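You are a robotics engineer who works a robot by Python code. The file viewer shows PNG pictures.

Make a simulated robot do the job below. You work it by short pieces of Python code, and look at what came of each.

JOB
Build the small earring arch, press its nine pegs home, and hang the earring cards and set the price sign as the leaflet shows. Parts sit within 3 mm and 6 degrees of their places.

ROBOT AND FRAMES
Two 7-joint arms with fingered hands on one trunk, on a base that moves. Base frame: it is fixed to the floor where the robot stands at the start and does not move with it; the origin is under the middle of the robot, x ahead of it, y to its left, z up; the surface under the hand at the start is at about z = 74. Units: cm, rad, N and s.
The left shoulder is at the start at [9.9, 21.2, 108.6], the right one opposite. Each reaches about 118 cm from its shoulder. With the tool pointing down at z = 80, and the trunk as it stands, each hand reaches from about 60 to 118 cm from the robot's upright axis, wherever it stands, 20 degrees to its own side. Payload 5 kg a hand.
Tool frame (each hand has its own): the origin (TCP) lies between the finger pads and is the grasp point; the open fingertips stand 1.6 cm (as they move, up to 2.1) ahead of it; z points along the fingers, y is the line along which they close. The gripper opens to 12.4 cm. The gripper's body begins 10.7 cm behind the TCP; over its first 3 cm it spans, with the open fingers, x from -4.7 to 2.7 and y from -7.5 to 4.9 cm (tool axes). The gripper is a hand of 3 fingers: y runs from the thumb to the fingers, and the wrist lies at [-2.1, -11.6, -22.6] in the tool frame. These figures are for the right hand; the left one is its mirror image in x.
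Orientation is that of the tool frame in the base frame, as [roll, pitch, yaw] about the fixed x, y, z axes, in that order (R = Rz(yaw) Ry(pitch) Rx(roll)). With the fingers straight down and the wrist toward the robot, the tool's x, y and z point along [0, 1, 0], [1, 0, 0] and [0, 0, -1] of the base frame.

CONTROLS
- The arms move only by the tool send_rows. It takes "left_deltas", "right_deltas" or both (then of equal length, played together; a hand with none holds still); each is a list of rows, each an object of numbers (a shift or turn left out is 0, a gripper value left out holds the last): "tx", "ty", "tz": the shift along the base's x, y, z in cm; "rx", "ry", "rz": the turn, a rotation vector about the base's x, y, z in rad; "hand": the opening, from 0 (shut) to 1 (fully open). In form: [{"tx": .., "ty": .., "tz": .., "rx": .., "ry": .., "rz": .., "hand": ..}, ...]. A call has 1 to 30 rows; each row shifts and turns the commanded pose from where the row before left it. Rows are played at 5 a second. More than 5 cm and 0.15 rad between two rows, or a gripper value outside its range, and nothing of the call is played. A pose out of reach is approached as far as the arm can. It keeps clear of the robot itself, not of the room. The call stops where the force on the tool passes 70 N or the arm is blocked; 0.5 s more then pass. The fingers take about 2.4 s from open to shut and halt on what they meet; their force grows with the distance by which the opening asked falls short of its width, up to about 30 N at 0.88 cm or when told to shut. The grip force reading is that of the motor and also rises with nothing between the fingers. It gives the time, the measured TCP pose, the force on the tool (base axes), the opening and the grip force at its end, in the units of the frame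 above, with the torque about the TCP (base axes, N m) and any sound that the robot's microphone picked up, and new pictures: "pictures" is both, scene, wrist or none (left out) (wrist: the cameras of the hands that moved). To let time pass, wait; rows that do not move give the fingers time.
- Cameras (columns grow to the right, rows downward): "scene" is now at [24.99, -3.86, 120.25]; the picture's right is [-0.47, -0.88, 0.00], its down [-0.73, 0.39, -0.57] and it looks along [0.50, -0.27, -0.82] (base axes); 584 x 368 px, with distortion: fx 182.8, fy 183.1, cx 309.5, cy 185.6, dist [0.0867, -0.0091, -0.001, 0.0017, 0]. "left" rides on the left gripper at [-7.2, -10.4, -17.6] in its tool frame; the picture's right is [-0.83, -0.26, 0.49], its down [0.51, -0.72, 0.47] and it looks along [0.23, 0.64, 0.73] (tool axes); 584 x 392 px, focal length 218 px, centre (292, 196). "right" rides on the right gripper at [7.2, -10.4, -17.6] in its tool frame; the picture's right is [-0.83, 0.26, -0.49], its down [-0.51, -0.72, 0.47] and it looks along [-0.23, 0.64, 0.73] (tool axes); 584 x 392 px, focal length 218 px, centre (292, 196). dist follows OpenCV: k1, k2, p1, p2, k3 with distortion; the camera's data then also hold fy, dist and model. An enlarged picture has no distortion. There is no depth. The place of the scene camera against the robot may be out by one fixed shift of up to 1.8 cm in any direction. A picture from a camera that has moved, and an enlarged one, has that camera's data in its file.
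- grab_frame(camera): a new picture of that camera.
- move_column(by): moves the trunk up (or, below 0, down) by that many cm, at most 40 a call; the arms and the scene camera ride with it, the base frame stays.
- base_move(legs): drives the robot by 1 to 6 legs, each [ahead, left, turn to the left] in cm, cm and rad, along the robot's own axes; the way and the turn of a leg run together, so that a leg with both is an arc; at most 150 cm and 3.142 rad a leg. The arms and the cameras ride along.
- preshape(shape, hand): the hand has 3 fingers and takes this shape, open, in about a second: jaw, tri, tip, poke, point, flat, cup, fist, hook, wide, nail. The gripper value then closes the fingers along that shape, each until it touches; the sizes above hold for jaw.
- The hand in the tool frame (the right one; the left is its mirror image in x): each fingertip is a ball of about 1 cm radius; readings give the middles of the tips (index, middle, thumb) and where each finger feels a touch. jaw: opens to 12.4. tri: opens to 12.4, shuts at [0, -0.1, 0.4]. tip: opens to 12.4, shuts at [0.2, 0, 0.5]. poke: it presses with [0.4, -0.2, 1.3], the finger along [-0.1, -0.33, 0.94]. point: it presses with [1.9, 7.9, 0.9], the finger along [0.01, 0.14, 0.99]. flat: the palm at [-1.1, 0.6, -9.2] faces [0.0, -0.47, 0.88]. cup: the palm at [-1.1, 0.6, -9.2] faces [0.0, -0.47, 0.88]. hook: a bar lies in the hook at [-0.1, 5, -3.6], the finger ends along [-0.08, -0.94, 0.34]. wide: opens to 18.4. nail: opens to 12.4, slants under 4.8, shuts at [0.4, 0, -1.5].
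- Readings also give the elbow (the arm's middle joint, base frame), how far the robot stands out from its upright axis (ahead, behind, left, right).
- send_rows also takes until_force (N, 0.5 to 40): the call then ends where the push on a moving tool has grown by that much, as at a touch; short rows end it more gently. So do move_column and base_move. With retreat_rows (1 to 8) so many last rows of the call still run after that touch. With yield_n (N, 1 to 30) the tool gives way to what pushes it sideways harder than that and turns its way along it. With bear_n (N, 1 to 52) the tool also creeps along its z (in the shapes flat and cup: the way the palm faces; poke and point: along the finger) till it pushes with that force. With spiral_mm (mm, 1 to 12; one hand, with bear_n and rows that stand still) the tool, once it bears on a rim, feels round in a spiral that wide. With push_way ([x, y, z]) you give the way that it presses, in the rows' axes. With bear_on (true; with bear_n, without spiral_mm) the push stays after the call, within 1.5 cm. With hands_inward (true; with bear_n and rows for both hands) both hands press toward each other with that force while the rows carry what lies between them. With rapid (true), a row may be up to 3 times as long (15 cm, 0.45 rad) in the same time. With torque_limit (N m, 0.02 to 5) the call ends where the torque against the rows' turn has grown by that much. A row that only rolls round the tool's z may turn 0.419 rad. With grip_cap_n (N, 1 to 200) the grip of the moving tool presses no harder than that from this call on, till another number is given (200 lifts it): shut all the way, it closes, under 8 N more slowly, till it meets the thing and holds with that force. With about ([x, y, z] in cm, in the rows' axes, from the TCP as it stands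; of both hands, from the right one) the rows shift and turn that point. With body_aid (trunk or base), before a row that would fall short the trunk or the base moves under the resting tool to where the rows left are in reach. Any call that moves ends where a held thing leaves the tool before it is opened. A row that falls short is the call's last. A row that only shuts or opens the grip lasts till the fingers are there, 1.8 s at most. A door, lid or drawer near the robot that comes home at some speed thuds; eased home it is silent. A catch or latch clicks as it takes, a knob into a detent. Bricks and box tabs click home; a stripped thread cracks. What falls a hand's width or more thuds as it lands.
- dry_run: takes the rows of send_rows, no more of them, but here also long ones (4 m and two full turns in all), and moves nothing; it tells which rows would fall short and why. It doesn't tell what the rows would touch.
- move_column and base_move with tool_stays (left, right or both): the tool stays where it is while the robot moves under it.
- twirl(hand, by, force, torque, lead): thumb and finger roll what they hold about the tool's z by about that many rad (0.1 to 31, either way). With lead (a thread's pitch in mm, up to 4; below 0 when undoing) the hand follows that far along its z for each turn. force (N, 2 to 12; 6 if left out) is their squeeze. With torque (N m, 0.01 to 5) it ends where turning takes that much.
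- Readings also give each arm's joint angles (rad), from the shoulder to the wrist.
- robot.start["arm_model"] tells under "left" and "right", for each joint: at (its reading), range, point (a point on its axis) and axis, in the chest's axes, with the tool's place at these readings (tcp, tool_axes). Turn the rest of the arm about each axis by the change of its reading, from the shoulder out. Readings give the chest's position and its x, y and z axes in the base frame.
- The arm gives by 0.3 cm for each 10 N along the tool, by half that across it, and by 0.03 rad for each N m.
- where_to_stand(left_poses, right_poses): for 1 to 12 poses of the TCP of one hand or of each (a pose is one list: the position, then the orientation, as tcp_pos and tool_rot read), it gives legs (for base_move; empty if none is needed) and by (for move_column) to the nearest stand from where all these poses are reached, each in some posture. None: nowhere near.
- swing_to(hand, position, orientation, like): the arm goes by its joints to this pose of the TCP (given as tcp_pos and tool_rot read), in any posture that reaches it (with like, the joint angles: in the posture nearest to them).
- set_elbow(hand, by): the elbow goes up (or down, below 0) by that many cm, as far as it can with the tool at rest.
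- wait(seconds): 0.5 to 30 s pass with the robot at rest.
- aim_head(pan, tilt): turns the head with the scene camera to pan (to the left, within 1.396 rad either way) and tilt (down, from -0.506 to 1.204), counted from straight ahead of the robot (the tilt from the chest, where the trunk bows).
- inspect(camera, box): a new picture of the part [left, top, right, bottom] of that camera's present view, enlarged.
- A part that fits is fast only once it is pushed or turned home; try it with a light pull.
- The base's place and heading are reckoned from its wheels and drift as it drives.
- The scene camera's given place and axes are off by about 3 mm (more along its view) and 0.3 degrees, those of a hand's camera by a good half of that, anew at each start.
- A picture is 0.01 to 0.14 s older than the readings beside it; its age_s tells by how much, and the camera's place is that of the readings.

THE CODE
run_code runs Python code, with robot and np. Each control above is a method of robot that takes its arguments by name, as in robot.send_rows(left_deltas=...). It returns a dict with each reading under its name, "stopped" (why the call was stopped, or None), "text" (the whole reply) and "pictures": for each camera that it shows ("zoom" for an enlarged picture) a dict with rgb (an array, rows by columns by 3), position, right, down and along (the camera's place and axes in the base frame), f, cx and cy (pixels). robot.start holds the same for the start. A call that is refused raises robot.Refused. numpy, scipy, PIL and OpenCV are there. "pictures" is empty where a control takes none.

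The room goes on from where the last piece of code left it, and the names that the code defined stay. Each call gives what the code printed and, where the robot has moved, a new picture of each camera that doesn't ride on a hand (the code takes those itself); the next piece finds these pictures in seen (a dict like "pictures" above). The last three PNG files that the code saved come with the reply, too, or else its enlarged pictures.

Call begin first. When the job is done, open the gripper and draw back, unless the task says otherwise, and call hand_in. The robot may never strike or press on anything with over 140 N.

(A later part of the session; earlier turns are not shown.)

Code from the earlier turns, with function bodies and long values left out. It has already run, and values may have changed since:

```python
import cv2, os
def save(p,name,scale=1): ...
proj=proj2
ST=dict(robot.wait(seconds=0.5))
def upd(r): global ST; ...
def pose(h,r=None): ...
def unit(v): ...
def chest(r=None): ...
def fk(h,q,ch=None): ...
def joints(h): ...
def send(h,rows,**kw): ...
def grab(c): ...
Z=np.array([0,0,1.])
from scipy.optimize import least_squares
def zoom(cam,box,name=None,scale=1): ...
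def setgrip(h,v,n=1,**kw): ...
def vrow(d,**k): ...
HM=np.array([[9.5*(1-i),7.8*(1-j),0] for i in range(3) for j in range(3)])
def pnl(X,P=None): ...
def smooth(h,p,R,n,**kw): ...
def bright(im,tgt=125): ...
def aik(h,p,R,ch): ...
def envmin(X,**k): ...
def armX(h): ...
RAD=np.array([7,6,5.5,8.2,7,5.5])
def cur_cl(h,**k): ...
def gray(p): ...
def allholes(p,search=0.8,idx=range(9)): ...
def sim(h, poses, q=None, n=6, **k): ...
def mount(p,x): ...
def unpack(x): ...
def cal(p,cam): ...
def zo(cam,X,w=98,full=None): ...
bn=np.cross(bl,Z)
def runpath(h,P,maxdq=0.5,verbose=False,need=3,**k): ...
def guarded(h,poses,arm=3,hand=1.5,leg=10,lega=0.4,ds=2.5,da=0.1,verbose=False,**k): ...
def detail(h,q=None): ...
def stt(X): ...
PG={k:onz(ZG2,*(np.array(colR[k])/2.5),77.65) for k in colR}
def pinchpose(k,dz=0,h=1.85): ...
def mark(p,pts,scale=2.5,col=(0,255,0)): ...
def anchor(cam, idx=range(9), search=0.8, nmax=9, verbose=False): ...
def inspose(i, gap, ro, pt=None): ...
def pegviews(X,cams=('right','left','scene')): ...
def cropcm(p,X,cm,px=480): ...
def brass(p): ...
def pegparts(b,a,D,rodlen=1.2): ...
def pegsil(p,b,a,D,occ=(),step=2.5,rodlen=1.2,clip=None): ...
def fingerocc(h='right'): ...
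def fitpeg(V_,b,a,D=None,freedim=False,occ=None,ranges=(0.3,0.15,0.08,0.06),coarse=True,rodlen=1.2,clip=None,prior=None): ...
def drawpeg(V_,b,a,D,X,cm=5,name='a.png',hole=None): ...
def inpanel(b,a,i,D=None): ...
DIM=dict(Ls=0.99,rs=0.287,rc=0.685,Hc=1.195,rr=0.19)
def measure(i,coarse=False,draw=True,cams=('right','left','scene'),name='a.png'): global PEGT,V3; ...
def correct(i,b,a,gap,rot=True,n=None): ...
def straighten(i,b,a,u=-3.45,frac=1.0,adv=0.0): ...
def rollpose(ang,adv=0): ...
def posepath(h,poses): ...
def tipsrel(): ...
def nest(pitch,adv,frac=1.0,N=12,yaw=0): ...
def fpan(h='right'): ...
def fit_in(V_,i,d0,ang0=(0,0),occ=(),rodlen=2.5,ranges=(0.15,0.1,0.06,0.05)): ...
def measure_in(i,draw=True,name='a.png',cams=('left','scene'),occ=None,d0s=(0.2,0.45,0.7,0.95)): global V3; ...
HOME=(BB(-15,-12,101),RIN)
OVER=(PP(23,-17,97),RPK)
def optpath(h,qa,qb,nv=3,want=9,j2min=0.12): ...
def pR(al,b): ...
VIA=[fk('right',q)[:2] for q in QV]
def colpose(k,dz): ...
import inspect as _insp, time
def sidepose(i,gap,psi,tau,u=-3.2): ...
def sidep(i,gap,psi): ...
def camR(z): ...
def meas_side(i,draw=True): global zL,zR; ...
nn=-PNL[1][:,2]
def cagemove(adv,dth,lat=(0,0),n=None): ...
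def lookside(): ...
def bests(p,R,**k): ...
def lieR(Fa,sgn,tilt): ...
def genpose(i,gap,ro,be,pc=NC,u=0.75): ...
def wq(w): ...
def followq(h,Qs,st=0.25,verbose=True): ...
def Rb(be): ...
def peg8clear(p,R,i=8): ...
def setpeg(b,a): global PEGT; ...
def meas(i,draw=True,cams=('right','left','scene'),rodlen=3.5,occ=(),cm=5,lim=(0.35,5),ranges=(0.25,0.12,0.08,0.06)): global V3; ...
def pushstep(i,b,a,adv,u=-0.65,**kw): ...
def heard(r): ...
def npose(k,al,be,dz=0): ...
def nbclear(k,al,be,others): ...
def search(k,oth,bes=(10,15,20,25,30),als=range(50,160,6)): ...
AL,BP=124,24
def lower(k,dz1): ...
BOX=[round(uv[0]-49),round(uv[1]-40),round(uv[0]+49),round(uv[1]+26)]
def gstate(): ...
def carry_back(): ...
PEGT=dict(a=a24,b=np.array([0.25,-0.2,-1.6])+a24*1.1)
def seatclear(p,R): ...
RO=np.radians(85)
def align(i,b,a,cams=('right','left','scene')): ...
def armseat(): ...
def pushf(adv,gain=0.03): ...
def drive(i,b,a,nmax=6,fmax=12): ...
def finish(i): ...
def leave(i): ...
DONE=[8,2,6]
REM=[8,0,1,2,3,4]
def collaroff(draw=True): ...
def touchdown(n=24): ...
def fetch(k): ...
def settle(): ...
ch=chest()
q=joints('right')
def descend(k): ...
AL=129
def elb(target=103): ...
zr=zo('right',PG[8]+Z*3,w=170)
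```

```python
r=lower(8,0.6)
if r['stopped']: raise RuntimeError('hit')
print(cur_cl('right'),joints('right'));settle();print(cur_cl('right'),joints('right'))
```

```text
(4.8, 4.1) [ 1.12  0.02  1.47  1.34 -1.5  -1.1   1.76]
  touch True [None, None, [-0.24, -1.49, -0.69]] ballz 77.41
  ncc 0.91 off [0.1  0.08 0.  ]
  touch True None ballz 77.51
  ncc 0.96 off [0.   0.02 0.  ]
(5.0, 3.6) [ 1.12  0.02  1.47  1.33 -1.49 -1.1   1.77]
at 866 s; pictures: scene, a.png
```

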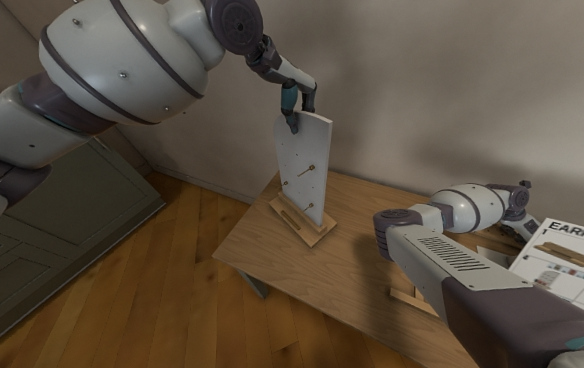

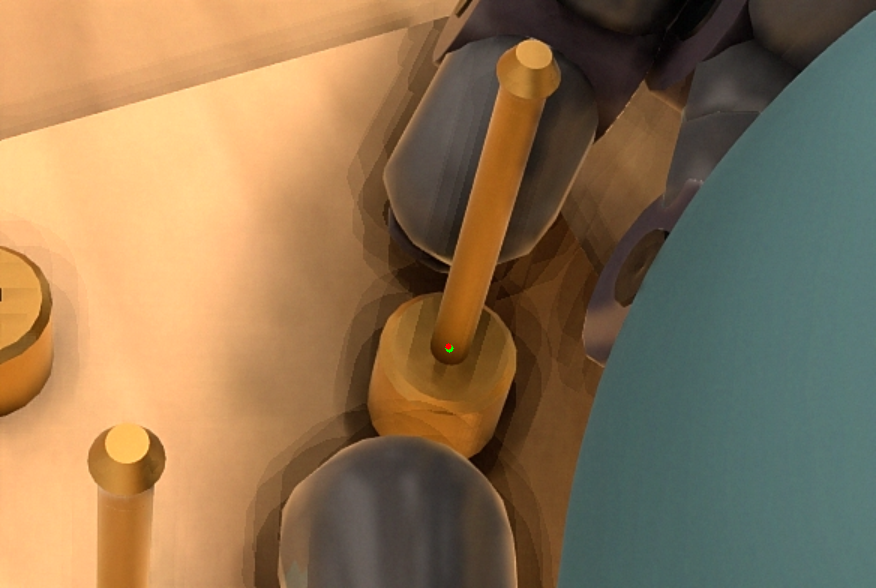

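```python
def grasp():
    send('right',[{}]*6,bear_n=3.5,push_way=[0,0,-1]);gstate()
    if not ST.get('right_touch'): raise RuntimeError('no touch')
    d,mx=collaroff(False)
    if np.linalg.norm(d)>0.22: raise RuntimeError('off')
    send('right',[{'hand':0.0}]+[{}]*8,bear_n=3.5,push_way=[0,0,-1]);gstate()
    za=zoom('right',BOX)
    send('right',[vrow(Z*0.15)]*4+[{},{}]);upd(robot.wait(seconds=2));gstate()
    zb=zoom('right',BOX)
    if ST['right_opening']<0.55: save(np.hstack([bright(z['rgb'],110) for z in (za,zb)]),'a.png');raise RuntimeError('slid')
    send('right',[vrow(Z*0.15)]*5+[{},{}]);upd(robot.wait(seconds=4));gstate()
    zc=zoom('right',BOX)
    save(np.hstack([bright(z['rgb'],110) for z in (za,zb,zc)]),'a.png')
grasp()
```

```text
op 2.34 gf 0.1 [None, None, [-0.22, -1.77, -0.61]] [0.5, 2.11, -1.4] [0.2, -2.27, -1.71] [0.66, 0.67, 2.59] z 75.78
  ncc 0.96 off [-0.06 -0.04  0.  ]
  op 0.74 gf 15.2 [[0.28, 0.68, -1.05], None, [0.05, -0.99, -1.34]] [0.69, 1.2, -1.44] [0.22, -1.58, -1.69] [-0.29, -0.3, 3.33] z 75.75
  op 0.73 gf 6.9 [[0.26, 0.48, -1.21], None, [0.15, -0.87, -1.64]] [0.58, 1.17, -1.4] [0.24, -1.7, -1.7] [-0.51, -0.73, -0.3] z 75.96
  op 0.73 gf 6.7 [[0.3, 0.46, -1.23], None, [0.27, -0.88, -1.67]] [0.58, 1.17, -1.4] [0.24, -1.7, -1.7] [0.06, -0.02, -0.27] z 77.0
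at 879 s; pictures: scene, a.png
```

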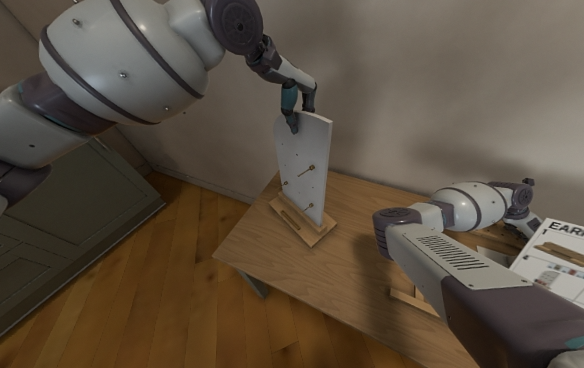

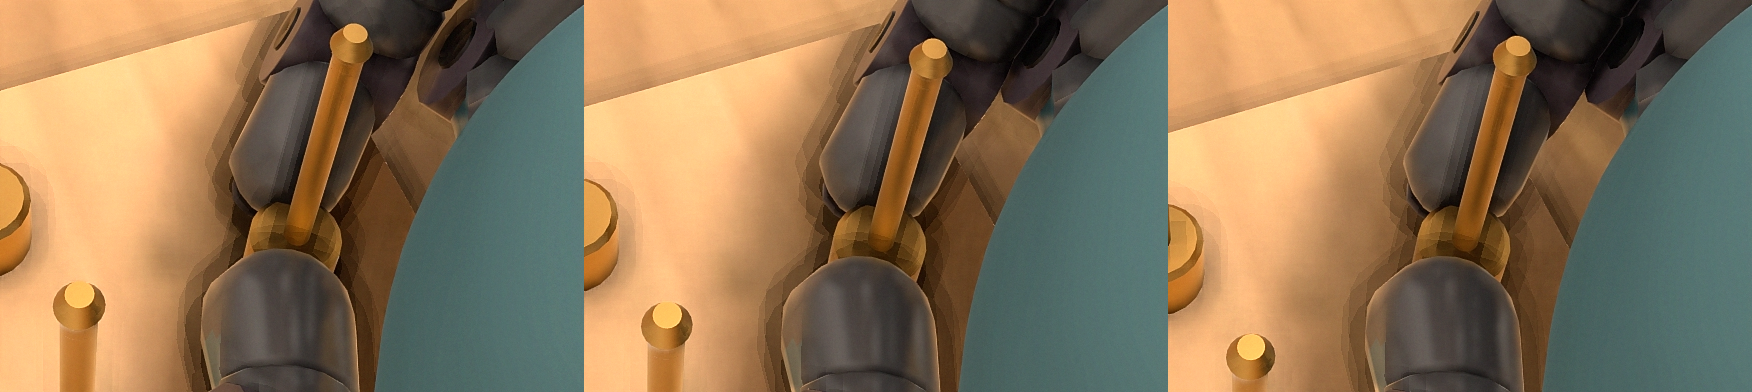

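```python
def carry_back():
    p,R=pose('right');o=sim('right',[(p+Z*7,R),OVER]);print(o)
    if o['arm']<1.5 or o['hand']<1: raise RuntimeError('tight')
    smooth('right',p+Z*7,R,10);print(cur_cl('right'))
    guarded('right',[OVER],leg=9,arm=1.5,hand=1.0)
    guarded('right',VIA[::-1]+[HOME],leg=14,lega=0.5,arm=3,hand=1.5);gstate()
def present(i,ro=RO):
    global PEGT
    PEGT=dict(a=unit(np.array([-0.41,-0.03,0.91])),b=np.array([-0.27,-0.15,-0.6]))
    sc_=[seatclear(*inspose(i,g,ro)) for g in (9,6,4,2,0)];print('seat',sc_)
    if min(sc_)<0.8: raise RuntimeError('seated peg in the way')
    guarded('right',[inspose(i,9,ro),inspose(i,2.5,ro)],pegs=False,hand=1.0);gstate();print('armseat',armseat())
    return meas(i,rodlen=4.0,cm=8,lim=(0.5,8),ranges=(0.3,0.15,0.08,0.06))
def pegviews(X,cams=('right','left','scene')):
    V_={}
    for cam in cams:
        o=anchor(cam,idx=[i for i in range(9) if i not in DONE])
        if o is None: print('no anchor',cam);continue
        V_[cam]=mount(zo(cam,X,full=o[1]),o[0])
    return V_
REM.remove(8)
for ro in (85,75,65,55,45): print(ro,[seatclear(*inspose(7,g,np.radians(ro))) for g in (9,6,4,2,0)])
carry_back()
```

```text
85 [3.5, 1.6, 1.3, 0.7, 0.7]
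75 [3.7, 2.0, 1.8, 1.1, 1.1]
65 [4.1, 2.3, 1.7, 1.5, 1.5]
55 [4.5, 2.4, 1.7, 1.2, 0.9]
45 [4.8, 2.7, 1.9, 1.2, 0.6]
{'arm': 4.4, 'hand': 1.8, 'mg': 0.13, 'err': 0.0, 'q': array([ 1.3 , -0.27,  1.28,  1.77, -1.61, -1.23,  1.51])}
(5.1, 4.9)
  op 0.74 gf 6.9 [[0.5, 0.46, -1.38], None, [0.3, -0.88, -1.62]] [0.57, 1.18, -1.37] [0.28, -1.68, -1.71] None z 101.11
at 900 s; pictures: scene
```

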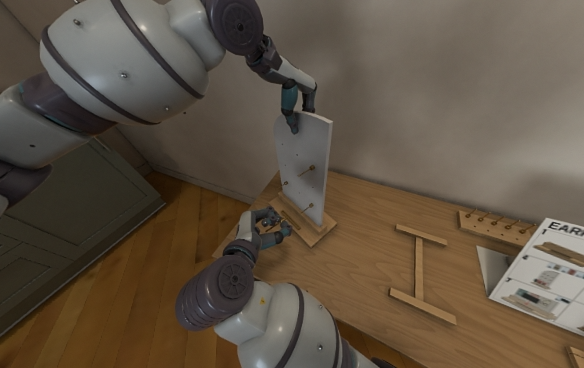

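```python
b,a,tip,ang=present(7,np.radians(72))
```

```text
seat [4.2, 2.4, 1.8, 1.2, 1.1]
  op 0.75 gf 7.3 [[0.45, 0.49, -1.44], None, [0.27, -0.91, -1.65]] [0.61, 1.24, -1.43] [0.24, -1.78, -1.73] None z 89.84
armseat 10.1
no anchor right
  tip up -0.133 left -0.286 gap 1.748 tilt [-1.8 -0.4] res 0.009 n [186, 65] dev 0.22 2.1 True
at 904 s; pictures: scene, a.png
```

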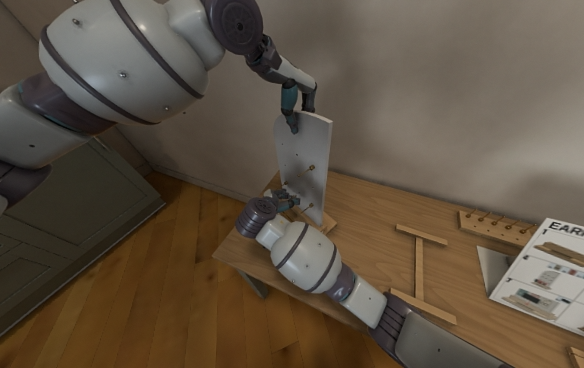

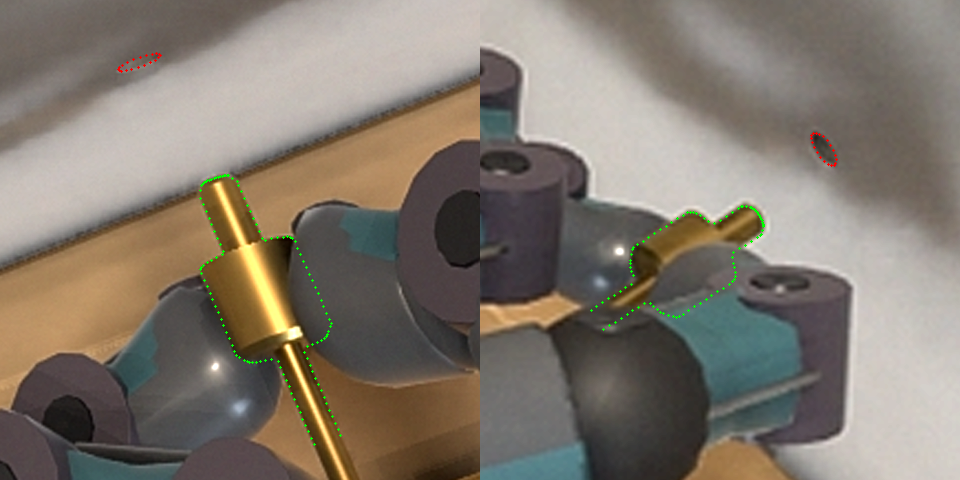

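```python
def pegmark(z,j,search=0.8):
    bj=pnl(HM[j]);k=z['f']/((bj-z['position'])@z['along']);parts=pegparts(bj,nn,DIM,1.0)[1:]
    uvs=[proj(z,X) for X in parts];allp=np.vstack(uvs);pad=int(0.2*k)+2;lo=np.floor(allp.min(0)).astype(int)-pad;hi=np.ceil(allp.max(0)).astype(int)+pad
    S=4;m=np.zeros(((hi[1]-lo[1])*S,(hi[0]-lo[0])*S),np.uint8)
    for uv in uvs+[proj(z,pegparts(bj,nn,DIM,4.5)[2])]: cv2.fillConvexPoly(m,cv2.convexHull(np.round((uv-lo)*S-0.5).astype(np.int32)),255)
    m=cv2.resize(m,(hi[0]-lo[0],hi[1]-lo[1]),interpolation=cv2.INTER_AREA).astype(np.float32)/255;m=cv2.GaussianBlur(m,(0,0),0.8)
    B=brass(z);s=int(search*k);H_,W_=B.shape;x0,y0=max(0,lo[0]-s),max(0,lo[1]-s);x1,y1=min(W_,hi[0]+s),min(H_,hi[1]+s)
    if x1-x0<m.shape[1]+6 or y1-y0<m.shape[0]+6: return None
    W=B[y0:y1,x0:x1];bg=np.percentile(W,35);W=np.clip((W-bg)/0.35,0,1).astype(np.float32)
    c_=cv2.matchTemplate(W,m,cv2.TM_CCOEFF_NORMED);_,mx,_,(u,v)=cv2.minMaxLoc(c_)
    if mx<0.9 or u==0 or v==0 or u==c_.shape[1]-1 or v==c_.shape[0]-1: return None
    du=0.5*(c_[v,u-1]-c_[v,u+1])/(c_[v,u-1]-2*c_[v,u]+c_[v,u+1]);dv=0.5*(c_[v-1,u]-c_[v+1,u])/(c_[v-1,u]-2*c_[v,u]+c_[v+1,u])
    X=bj-nn*0.7;return X,proj(z,X)[0]+[x0+u+du-lo[0],y0+v+dv-lo[1]],mx
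def anchor2(cam,verbose=False,search=0.8,skip=()):
    full=grab(cam);obs=[];opn=[i for i in range(9) if i not in DONE];seenf=set()
    for i in opn+DONE:
        if i in seenf or i in skip: continue
        X=pnl(HM[i]+[0,0,0.7 if i in DONE else 0]);uv=proj(cal(full,cam),X)[0]
        if not(12<uv[0]<572 and 12<uv[1]<full['rgb'].shape[0]-12) or (X-full['position'])@full['along']<3: continue
        z=zo(cam,X,full=full)
        for j,o in allholes(z,search,[j for j in opn if j not in seenf and j not in skip]).items(): obs.append((z,j,pnl(HM[j]),o[0],0.008));seenf.add(j)
        for j in DONE:
            if j in seenf or j in skip: continue
            u_=proj(z,pnl(HM[j]+[0,0,0.7]))[0]
            if not(40<u_[0]<544 and 40<u_[1]<z['rgb'].shape[0]-40): continue
            o=pegmark(z,j,search)
            if o: obs.append((z,j,o[0],o[1],0.02));seenf.add(j)
    if len(obs)<2: return None
    def f(x): return np.concatenate([np.concatenate([(proj(mount(z,x),X)[0]-uv)*np.linalg.norm(X-z['position'])/z['f']/sg for z,i,X,uv,sg in obs]),x[:3]/0.15,x[3:]/0.005])
    s=least_squares(f,np.zeros(6),loss='soft_l1',x_scale='jac')
    if verbose: print(cam,np.round(s.x,3).tolist(),[(o[1],np.round(s.fun[2*k:2*k+2]*o[4],3).tolist()) for k,o in enumerate(obs)])
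    return s.x,full
t0=time.time()
for cam in ('right','left','scene'): anchor2(cam,True);print(time.time()-t0)
```

```text
right [0.096, 0.063, 0.169, 0.001, -0.001, -0.003] [(4, [-0.0, -0.0]), (8, [0.004, 0.003])]
5.224330902099609
left [-0.027, -0.231, 0.16, -0.004, 0.005, 0.004] [(0, [-0.004, -0.001]), (3, [0.005, -0.003]), (1, [0.004, 0.001]), (4, [-0.004, 0.008]), (2, [-0.006, -0.034])]
11.129412651062012
scene [0.034, -0.408, 0.146, -0.005, -0.001, 0.007] [(0, [0.002, 0.0]), (1, [0.003, 0.003]), (3, [0.0, 0.002]), (2, [0.01, -0.014]), (4, [-0.007, -0.025]), (5, [-0.006, 0.001]), (7, [0.005, 0.018]), (6, [-0.021, -0.022]), (8, [0.011, -0.016])]
14.460335969924927
at 904 s; pictures: 2551_zoom.png, 2552_zoom.png, 2553_zoom.png
```

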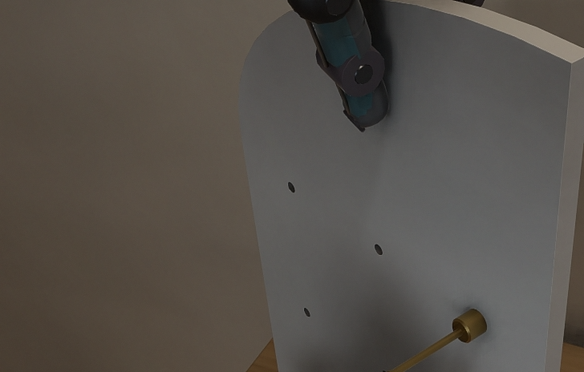

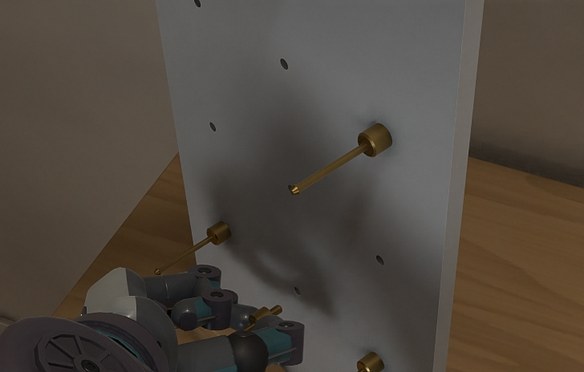

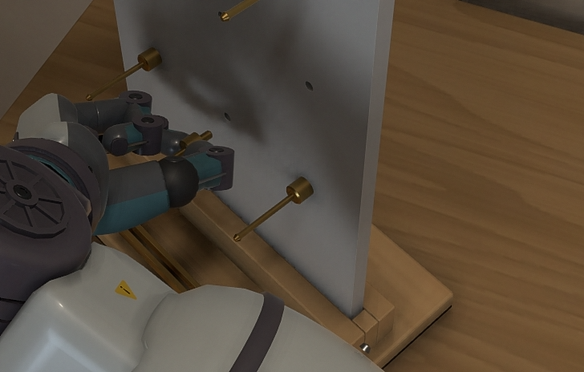

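```python
def pegviews(X,cams=('right','left','scene')):
    V_={}
    for cam in cams:
        o=anchor2(cam)
        if o is None: print('no anchor',cam);continue
        V_[cam]=mount(zo(cam,X,full=o[1]),o[0])
    return V_
b,a,tip,ang=align(7,b,a)
```

```text
tip up 0.113 left 0.003 gap 0.485 tilt [ 1.1 -0.6] res 0.011 n [177, 175, 65] dev 0.10 1.3 True
  tip up -0.025 left 0.043 gap 0.124 tilt [ 1.2 -0.7] res 0.012 n [176, 175, 64] dev 0.17 0.3 True
F [-0.9  1.7  1.4] 15.5
  tip up 0.007 left -0.012 gap -0.181 tilt [-0.2 -1.9] res 0.010 n [178, 134, 41] dev 0.10 2.0 True
at 909 s; pictures: scene, a.png
```

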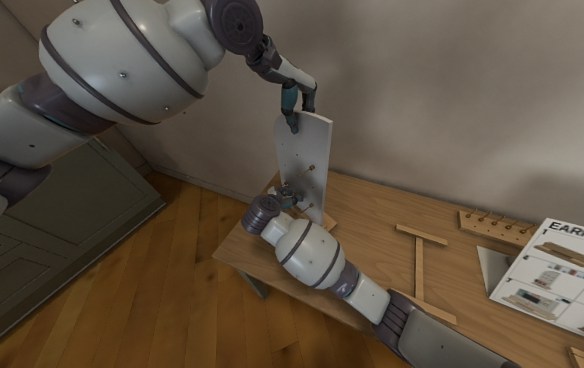

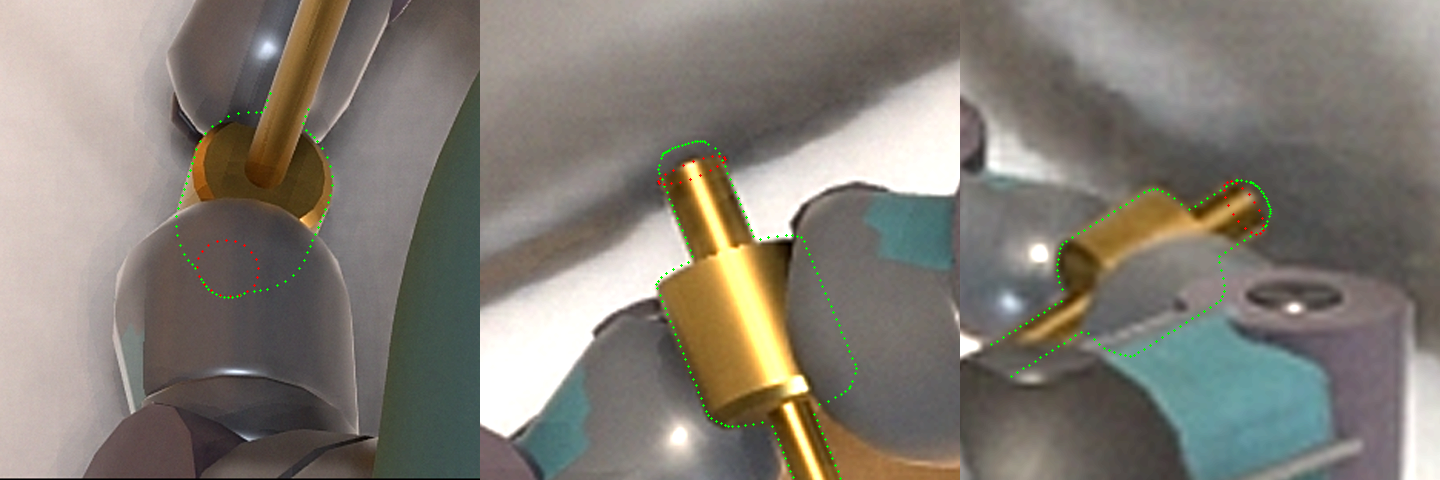

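```python
def drive(i,b,a,nmax=6,fmax=11):
    for k in range(nmax):
        r=pushstep(i,b,a,0.25,u=-0.9);hd=heard(r)
        b,a,tip,ang=meas(i,rodlen=4.0,lim=(0.45,6))
        if hd or fpan()[2]>fmax or tip[2]<-0.6: break
    return b,a,tip,hd
def home(i,b,a):
    b,a,tip,hd=drive(i,b,a)
    if tip[2]>-0.5: raise RuntimeError('shallow')
    ok=finish(i)
    if ok: leave(i);DONE.append(i)
    else: measure_in(i,occ=(),d0s=(0.7,0.95));raise RuntimeError('no snap')
home(7,b,a)
```

```text
F [-0.3 -0.1  3.1] 13.8 0.73 [[0.31, 0.51, -1.04], None, [0.22, -0.81, -1.27]] []
  tip up 0.013 left -0.001 gap -0.323 tilt [-0.3 -2.5] res 0.008 n [179, 127, 42] dev 0.13 0.5 True
F [-1.3  4.2  5. ] 15.0 0.75 [[0.22, 0.53, -1.0], None, [0.18, -0.86, -1.22]] []
  tip up 0.013 left -0.016 gap -0.430 tilt [ 0.1 -2.1] res 0.011 n [180, 124, 37] dev 0.19 0.5 True
F [-1.3  2.9  7.1] 14.9 0.76 [[0.3, 0.46, -1.08], None, [0.11, -0.7, -1.32]] []
  tip up 0.011 left -0.007 gap -0.529 tilt [-0.1 -2.4] res 0.011 n [181, 123, 37] dev 0.30 0.4 True
F [-2.   1.6  8. ] 14.9 0.83 [[0.56, 0.49, -1.45], None, [0.43, -0.83, -1.69]] []
  tip up 0.010 left -0.006 gap -0.604 tilt [-1.  -0.5] res 0.012 n [178, 128, 31] dev 0.19 2.2 True
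eased [1.4 1.2 1.2]
open 1.99 [0.2 0.5 0.5]
mid [-0.2   0.08  1.27]
mid [-0.11  0.09  3.01] 0.55 None [ 0.  -0.  -0.3]
[ 0.3 -0.5  1.6] []
[ 1.4 -1.3  6.1] []
[ 2.3 -1.4 10.3] []
[ 1.9 -1.2  9.5] ['heard: snap']
[0.  1.4 7.6]
[-1.2  0.1 -0.5] []
  IN depth 0.999 tilt [-3.   0.6] off [0. 0.] inliers 91.0
at 933 s; pictures: scene, a.png
```

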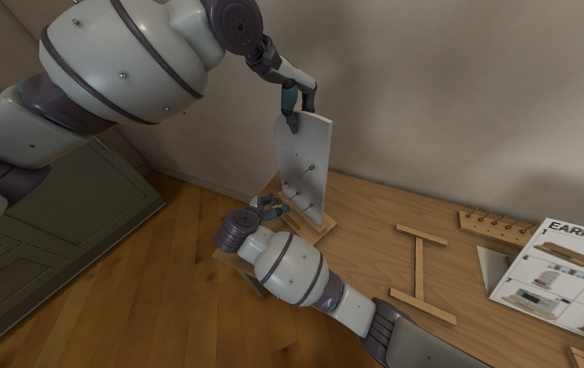

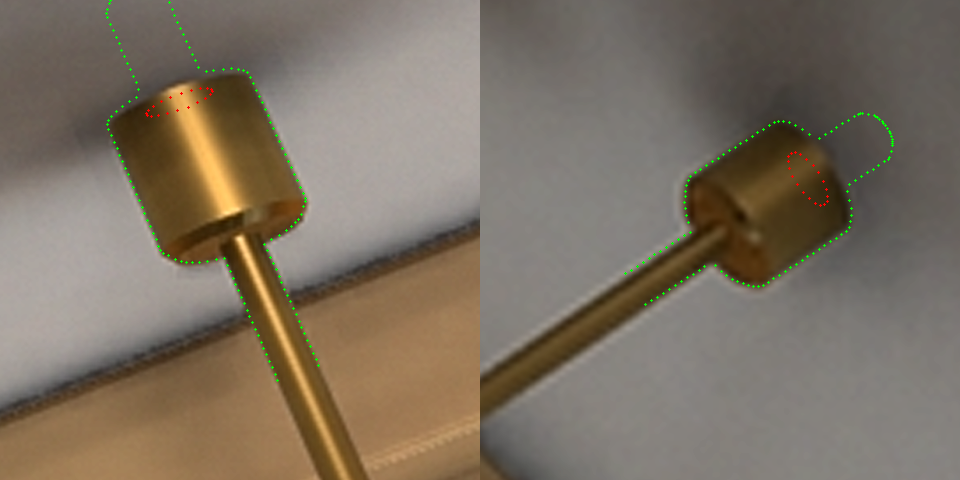

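```python
AL,BP=124,25
def fetch(k,elbow=None):
    p,R=pose('right');guarded('right',[(p-bn*3,R),HOME],arm=2,hand=0.5)
    guarded('right',VIA+[OVER],leg=14,lega=0.5,arm=4,hand=3)
    setgrip('right',0.19,0)
    if elbow: elb(elbow)
    descend(k)
fetch(0)
```

```text
nb 0.9 {'arm': 6.8, 'hand': 1.9, 'mg': 0.2, 'err': 0.0, 'q': array([ 0.78,  0.06,  0.76,  1.32, -1.04, -1.57,  2.01])}
   [ 0.81  0.04  0.71  1.67 -1.1  -1.78  1.73] (10.5, 4.0) pred 10.6
   [ 0.81  0.05  0.73  1.56 -1.08 -1.72  1.81] (8.6, 3.8) pred 8.7
   [ 0.81  0.06  0.74  1.44 -1.06 -1.65  1.9 ] (6.7, 1.9) pred 6.8
{'arm': 6.7, 'hand': 1.9, 'mg': 0.37, 'err': 0.0, 'q': array([ 0.78,  0.06,  0.76,  1.32, -1.04, -1.56,  2.01])}
(6.8, 2.1)
  touch True [None, None, [-0.18, -1.44, -0.55]] ballz 77.35
  ncc 0.78 off [ 0.33 -0.19  0.  ]
  touch True [None, None, [-0.18, -1.58, -0.5]] ballz 77.46
  ncc 0.87 off [-0.02  0.07  0.  ]
at 963 s; pictures: scene, a.png
```

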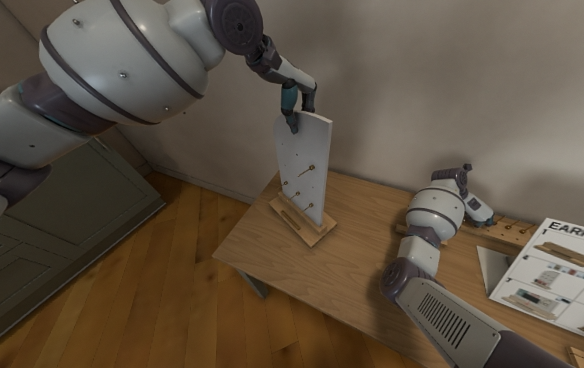

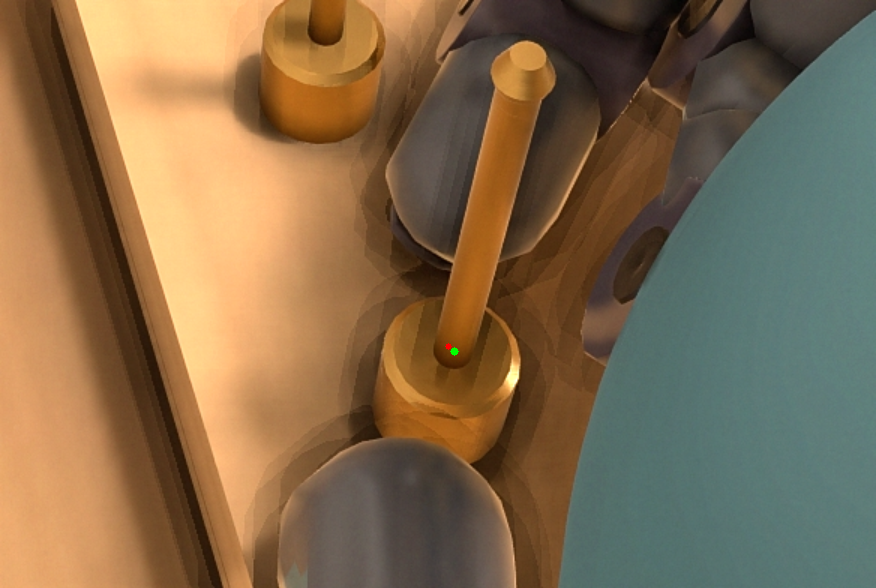

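```python
grasp();REM.remove(0)
```

```text
op 2.38 gf 0.0 [None, None, [-0.23, -1.86, -0.65]] [0.46, 2.2, -1.39] [0.29, -2.3, -1.65] [0.49, 0.22, 2.9] z 75.8
  ncc 0.89 off [-0.07  0.11  0.  ]
  op 0.79 gf 14.9 [[0.18, 0.46, -1.2], None, [-0.03, -0.97, -1.26]] [0.71, 1.23, -1.41] [0.29, -1.67, -1.83] [0.34, -0.38, 2.92] z 75.6
  op 0.65 gf 6.8 [[0.21, 0.49, -1.37], None, [0.19, -0.88, -1.56]] [0.63, 1.25, -1.4] [0.37, -1.72, -1.62] [-0.34, -0.36, -0.46] z 76.03
  op 0.65 gf 7.0 [[0.33, 0.46, -1.39], None, [0.14, -0.87, -1.71]] [0.63, 1.25, -1.4] [0.37, -1.72, -1.62] [-0.17, 0.01, -0.21] z 76.83
at 976 s; pictures: scene, a.png
```

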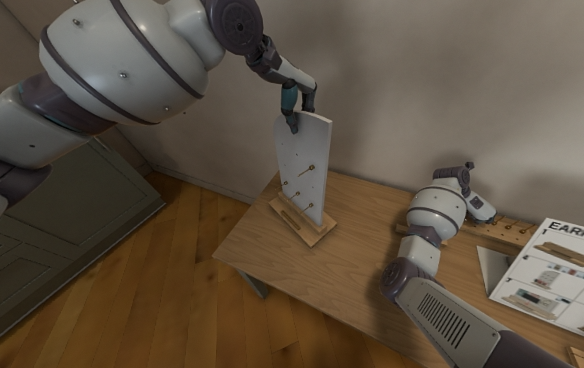

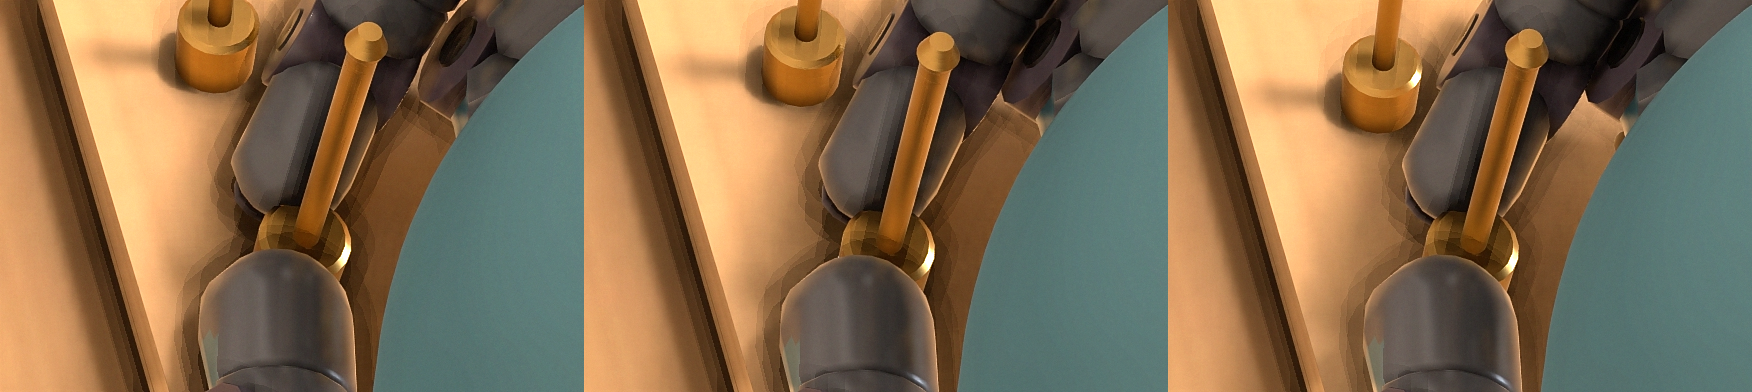

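```python
carry_back();b,a,tip,ang=present(3)
```

```text
{'arm': 6.7, 'hand': 1.8, 'mg': 0.16, 'err': 0.0, 'q': array([ 0.81,  0.06,  0.69,  1.77, -1.12, -1.84,  1.64])}
(6.7, 1.8)
  op 0.69 gf 6.7 [[0.31, 0.46, -1.32], None, [0.23, -0.81, -1.58]] [0.64, 1.22, -1.43] [0.4, -1.7, -1.75] None z 100.95
seat [8.8, 8.0, 7.9, 7.9, 7.9]
  op 0.73 gf 7.0 [[0.35, 0.48, -1.53], None, [0.22, -0.77, -1.71]] [0.67, 1.27, -1.39] [0.35, -1.8, -1.65] None z 99.8
armseat 4.4
  tip up 0.301 left -0.264 gap 1.456 tilt [ 0.3 -0.7] res 0.011 n [174, 199, 69] dev 0.06 1.0 True
at 1000 s; pictures: scene, a.png
```

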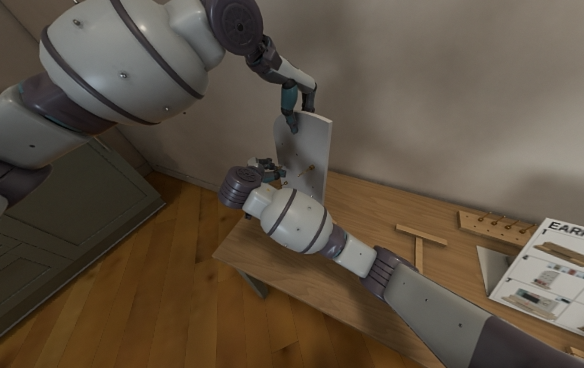

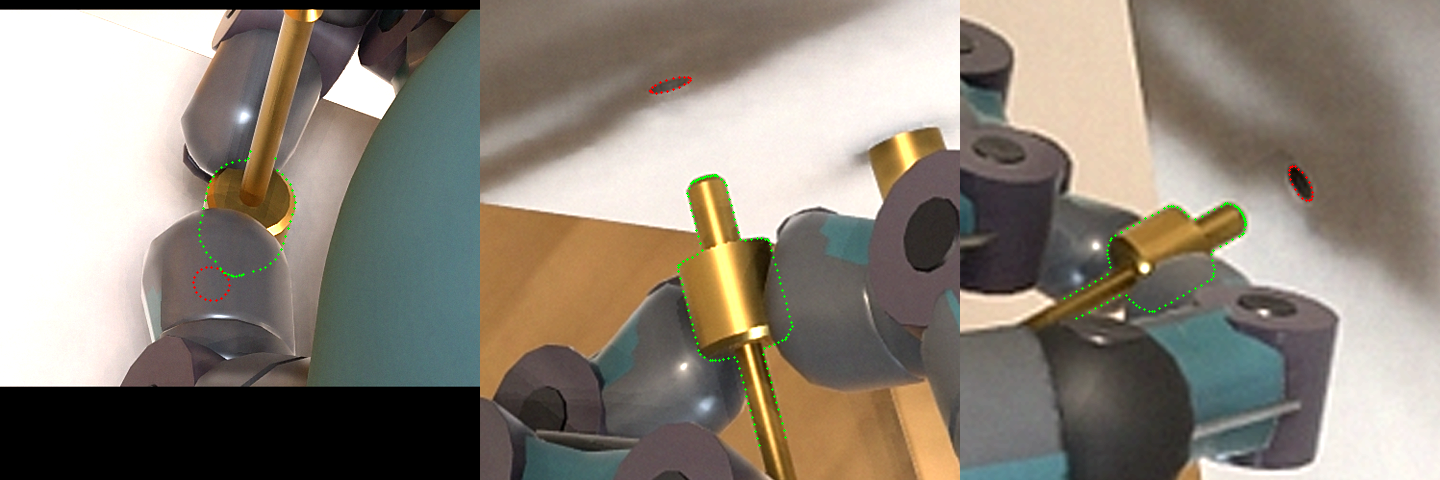

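```python
b,a,tip,ang=align(3,b,a);print(armseat())
```

```text
tip up -0.068 left 0.026 gap 0.501 tilt [ 0.  -0.3] res 0.012 n [174, 192, 66] dev 0.29 0.0 True
  tip up -0.066 left 0.016 gap 0.182 tilt [ 0.  -0.3] res 0.012 n [173, 191, 67] dev 0.06 0.0 True
F [-0.6  0.8  2. ] 6.9
  tip up 0.014 left -0.009 gap -0.211 tilt [-0.7 -1.4] res 0.013 n [176, 152, 41] dev 0.22 1.3 True
3.5
at 1005 s; pictures: scene, a.png
```

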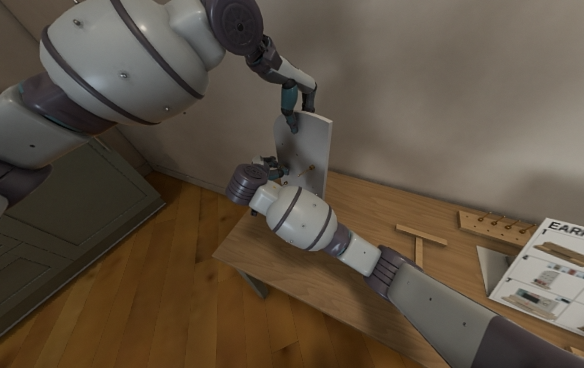

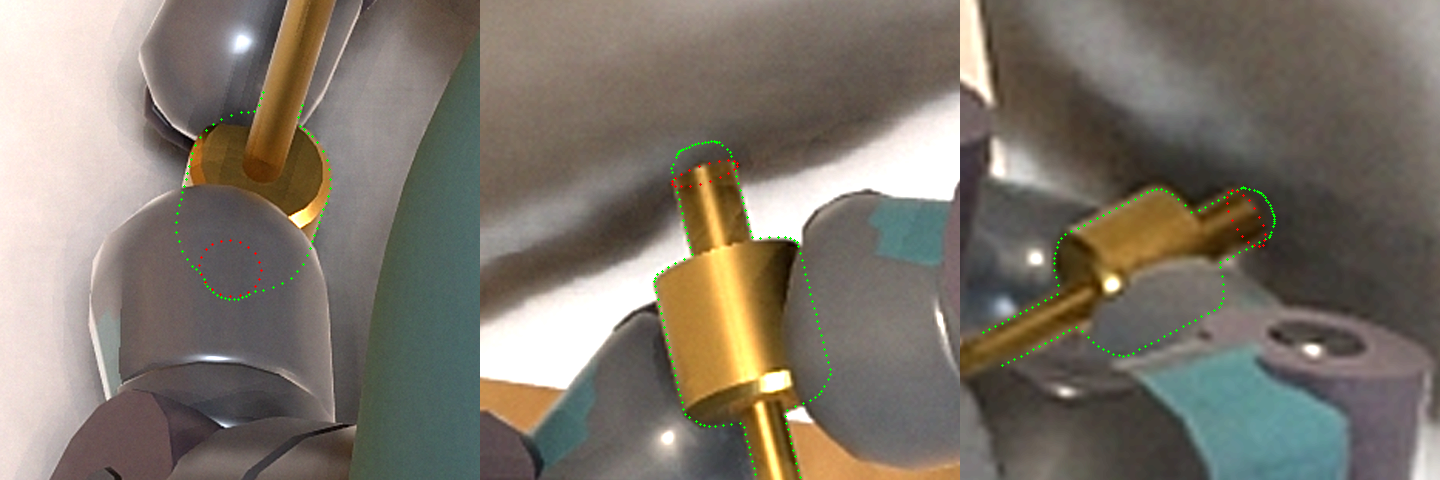

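```python
home(3,b,a)
```

```text
F [-1.1  1.9  2.6] 14.6 0.76 [[0.13, 0.49, -1.08], None, [0.27, -0.78, -1.44]] []
  tip up 0.008 left -0.009 gap -0.280 tilt [-1.1 -1.4] res 0.013 n [177, 146, 42] dev 0.20 0.5 True
F [-2.2  1.2  4.4] 14.6 0.77 [[0.26, 0.42, -1.25], None, [0.13, -0.82, -1.53]] []
  tip up 0.011 left -0.006 gap -0.410 tilt [-1.  -2.8] res 0.012 n [182, 145, 40] dev 0.07 1.6 True
F [-1.2  2.4  5.2] 15.5 0.8 [[0.26, 0.52, -1.51], None, [0.27, -0.71, -1.81]] []
  tip up 0.010 left 0.014 gap -0.488 tilt [1.7 0.3] res 0.013 n [175, 143, 37] dev 0.31 4.0 True
F [-1.6  2.6  8.3] 15.2 0.82 [[0.42, 0.5, -1.64], None, [0.32, -0.68, -1.74]] []
  tip up -0.007 left 0.029 gap -0.550 tilt [0.9 1.5] res 0.012 n [175, 143, 36] dev 0.12 1.5 True
F [-2.   2.4 10.5] 14.9 0.84 [[0.4, 0.52, -1.55], None, [0.31, -0.84, -1.87]] []
  tip up 0.007 left 0.023 gap -0.647 tilt [-0.5  1.7] res 0.012 n [175, 137, 35] dev 0.17 1.6 True
eased [-0.7  0.4  2.1]
open 1.78 [-0.1  0.6  1.1]
mid [-0.5   0.02  1.2 ]
mid [-0.17  0.02  3.03] 0.52 None [ 0.2 -0.   0.1]
[-0.6 -1.   2. ] []
[-0.9 -2.   6.3] []
[ 0.2 -1.7  9.1] []
[-0.7 -2.7 11.6] ['heard: snap']
[-0.3 -3.6 13.3]
[0.6 0.5 0.2] []
  IN depth 0.962 tilt [-1.5 -0. ] off [0.   0.01] inliers 97.0
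at 1031 s; pictures: scene, a.png
```

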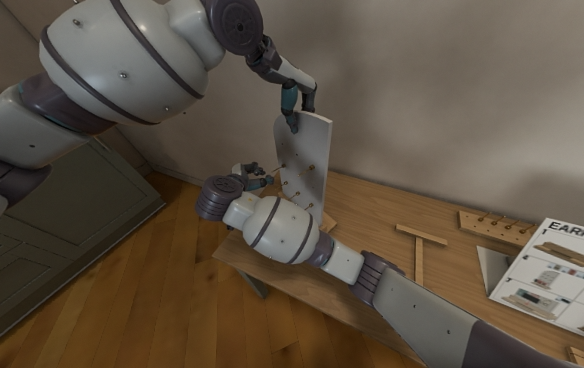

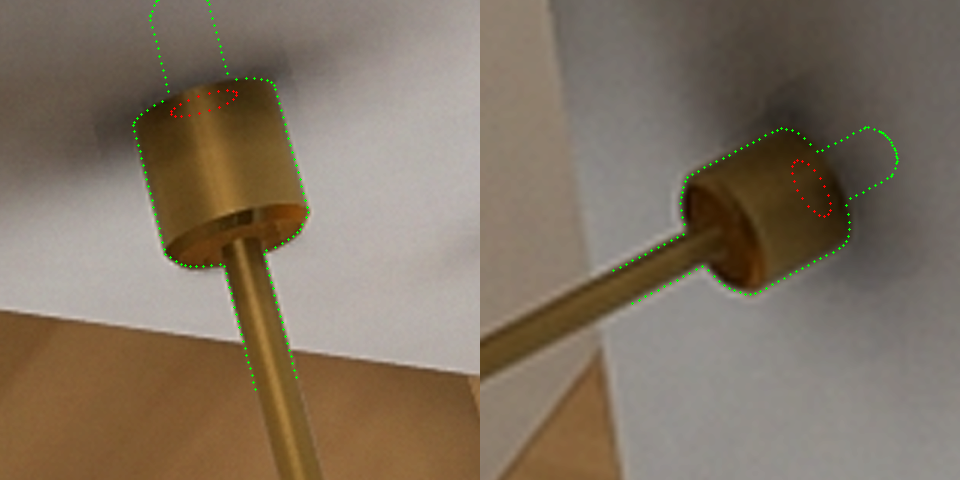

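```python
def predseat(i,ro,done=None):
    o=sim('right',[inspose(i,9,ro),inspose(i,0,ro)],pegs=False);_,_,P,_=fk('right',o['q']);S,E,F,W=P[1],P[3],P[4],P[5]
    X_=np.array([S*0.4+E*0.6,E,F,F*0.55+W*0.45,F*0.25+W*0.75,W]);m=99
    for j in (done or DONE):
        S_=np.array([pnl(HM[j]+[0,0,w_]) for w_ in np.linspace(0,6,7)]);m=min(m,(np.linalg.norm(X_[:,None]-S_[None],axis=2).min(1)-RAD).min())
    XL_,_=armX('left');dl=(np.linalg.norm(X_[:,None]-XL_[None],axis=2)-RAD[:,None]-RAD[None]).min()
    return round(float(m),1),round(float(dl),1),o['arm'],o['mg']
for i in (0,1,4,5): print(i,[predseat(i,np.radians(ro)) for ro in (85,72)],[seatclear(*inspose(i,0,np.radians(ro))) for ro in (85,72)])
fetch(1)
```

```text
0 [(0.8, 4.9, 3.2, 0.22), (-0.1, 2.0, 3.3, 0.09)] [7.7, 7.1]
1 [(6.1, 9.6, 5.5, 0.13), (4.3, 6.3, 5.1, 0.03)] [1.5, 2.0]
4 [(5.7, 16.5, 6.9, 0.27), (4.0, 13.3, 5.3, 0.13)] [0.5, 1.1]
5 [(11.2, 21.4, 8.6, 0.2), (9.0, 18.0, 9.1, 0.06)] [2.7, 3.1]
nb 0.9 {'arm': 6.8, 'hand': 2.0, 'mg': 0.21, 'err': 0.0, 'q': array([ 0.77,  0.1 ,  0.8 ,  1.31, -1.01, -1.53,  1.98])}
   [ 0.8   0.05  0.73  1.67 -1.1  -1.76  1.71] (10.7, 3.2) pred 10.6
   [ 0.8   0.07  0.77  1.56 -1.06 -1.69  1.78] (8.8, 3.9) pred 8.8
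   [ 0.8   0.1   0.78  1.43 -1.03 -1.62  1.87] (6.9, 2.0) pred 6.8
{'arm': 6.8, 'hand': 2.0, 'mg': 0.4, 'err': 0.0, 'q': array([ 0.77,  0.1 ,  0.8 ,  1.31, -1.01, -1.54,  1.98])}
(7.0, 2.1)
  touch True [None, None, [-0.32, -1.56, -0.62]] ballz 77.33
  ncc 0.78 off [ 0.32 -0.11  0.  ]
  touch True [None, None, [-0.27, -1.58, -0.61]] ballz 77.48
  ncc 0.86 off [-0.02  0.1   0.  ]
at 1064 s; pictures: scene, a.png
```

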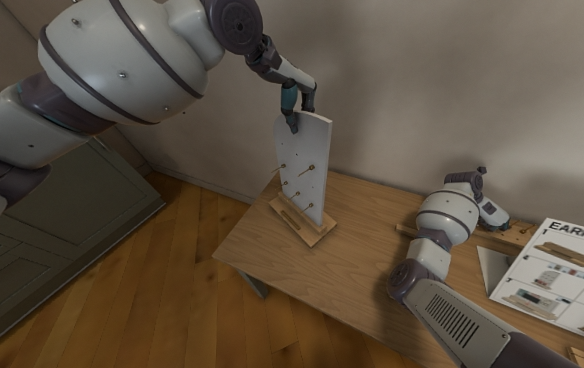

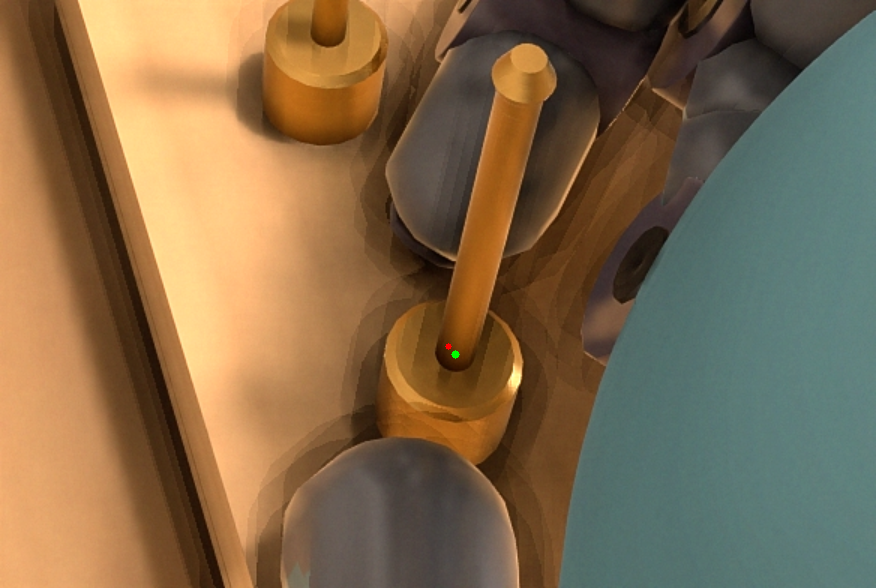

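```python
grasp();REM.remove(1)
if ST['right_opening']>0.55:
    carry_back()
    print([(ro,predseat(0,np.radians(ro)),seatclear(*inspose(0,0,np.radians(ro)))) for ro in (85,95,105,115)])
```

```text
op 2.43 gf 0.1 [None, None, [-0.3, -1.87, -0.58]] [0.52, 2.19, -1.42] [0.32, -2.34, -1.67] [-0.08, 0.74, 3.21] z 75.85
  ncc 0.87 off [-0.04  0.04  0.  ]
  op 0.68 gf 14.8 [[0.14, 0.61, -0.81], None, [0.04, -0.9, -1.32]] [0.68, 1.16, -1.41] [0.38, -1.68, -1.7] [0.24, -0.6, 3.54] z 75.73
  op 0.59 gf 14.8 [[0.27, 0.45, -1.03], None, [0.1, -0.76, -1.52]] [0.68, 1.16, -1.41] [0.41, -1.6, -1.71] [-0.53, -1.77, -0.33] z 76.22
  op 0.58 gf 14.9 [[0.23, 0.49, -1.09], None, [0.2, -0.95, -1.41]] [0.68, 1.16, -1.41] [0.38, -1.73, -1.72] [-0.01, -0.11, -0.23] z 77.02
{'arm': 6.7, 'hand': 1.9, 'mg': 0.17, 'err': 0.0, 'q': array([ 0.82,  0.04,  0.7 ,  1.77, -1.14, -1.83,  1.63])}
(6.6, 1.8)
  op 0.66 gf 7.0 [[0.34, 0.52, -1.53], None, [0.3, -0.94, -1.71]] [0.64, 1.22, -1.34] [0.43, -1.71, -1.78] None z 100.91
[(85, (4.6, 4.6, 8.2, 0.14), 7.7), (95, (5.5, 7.1, 8.2, 0.18), 7.9), (105, (5.2, 9.7, 8.2, 0.23), 7.5), (115, (5.3, 12.3, 8.4, 0.28), 7.0)]
at 1098 s; pictures: scene, a.png
```

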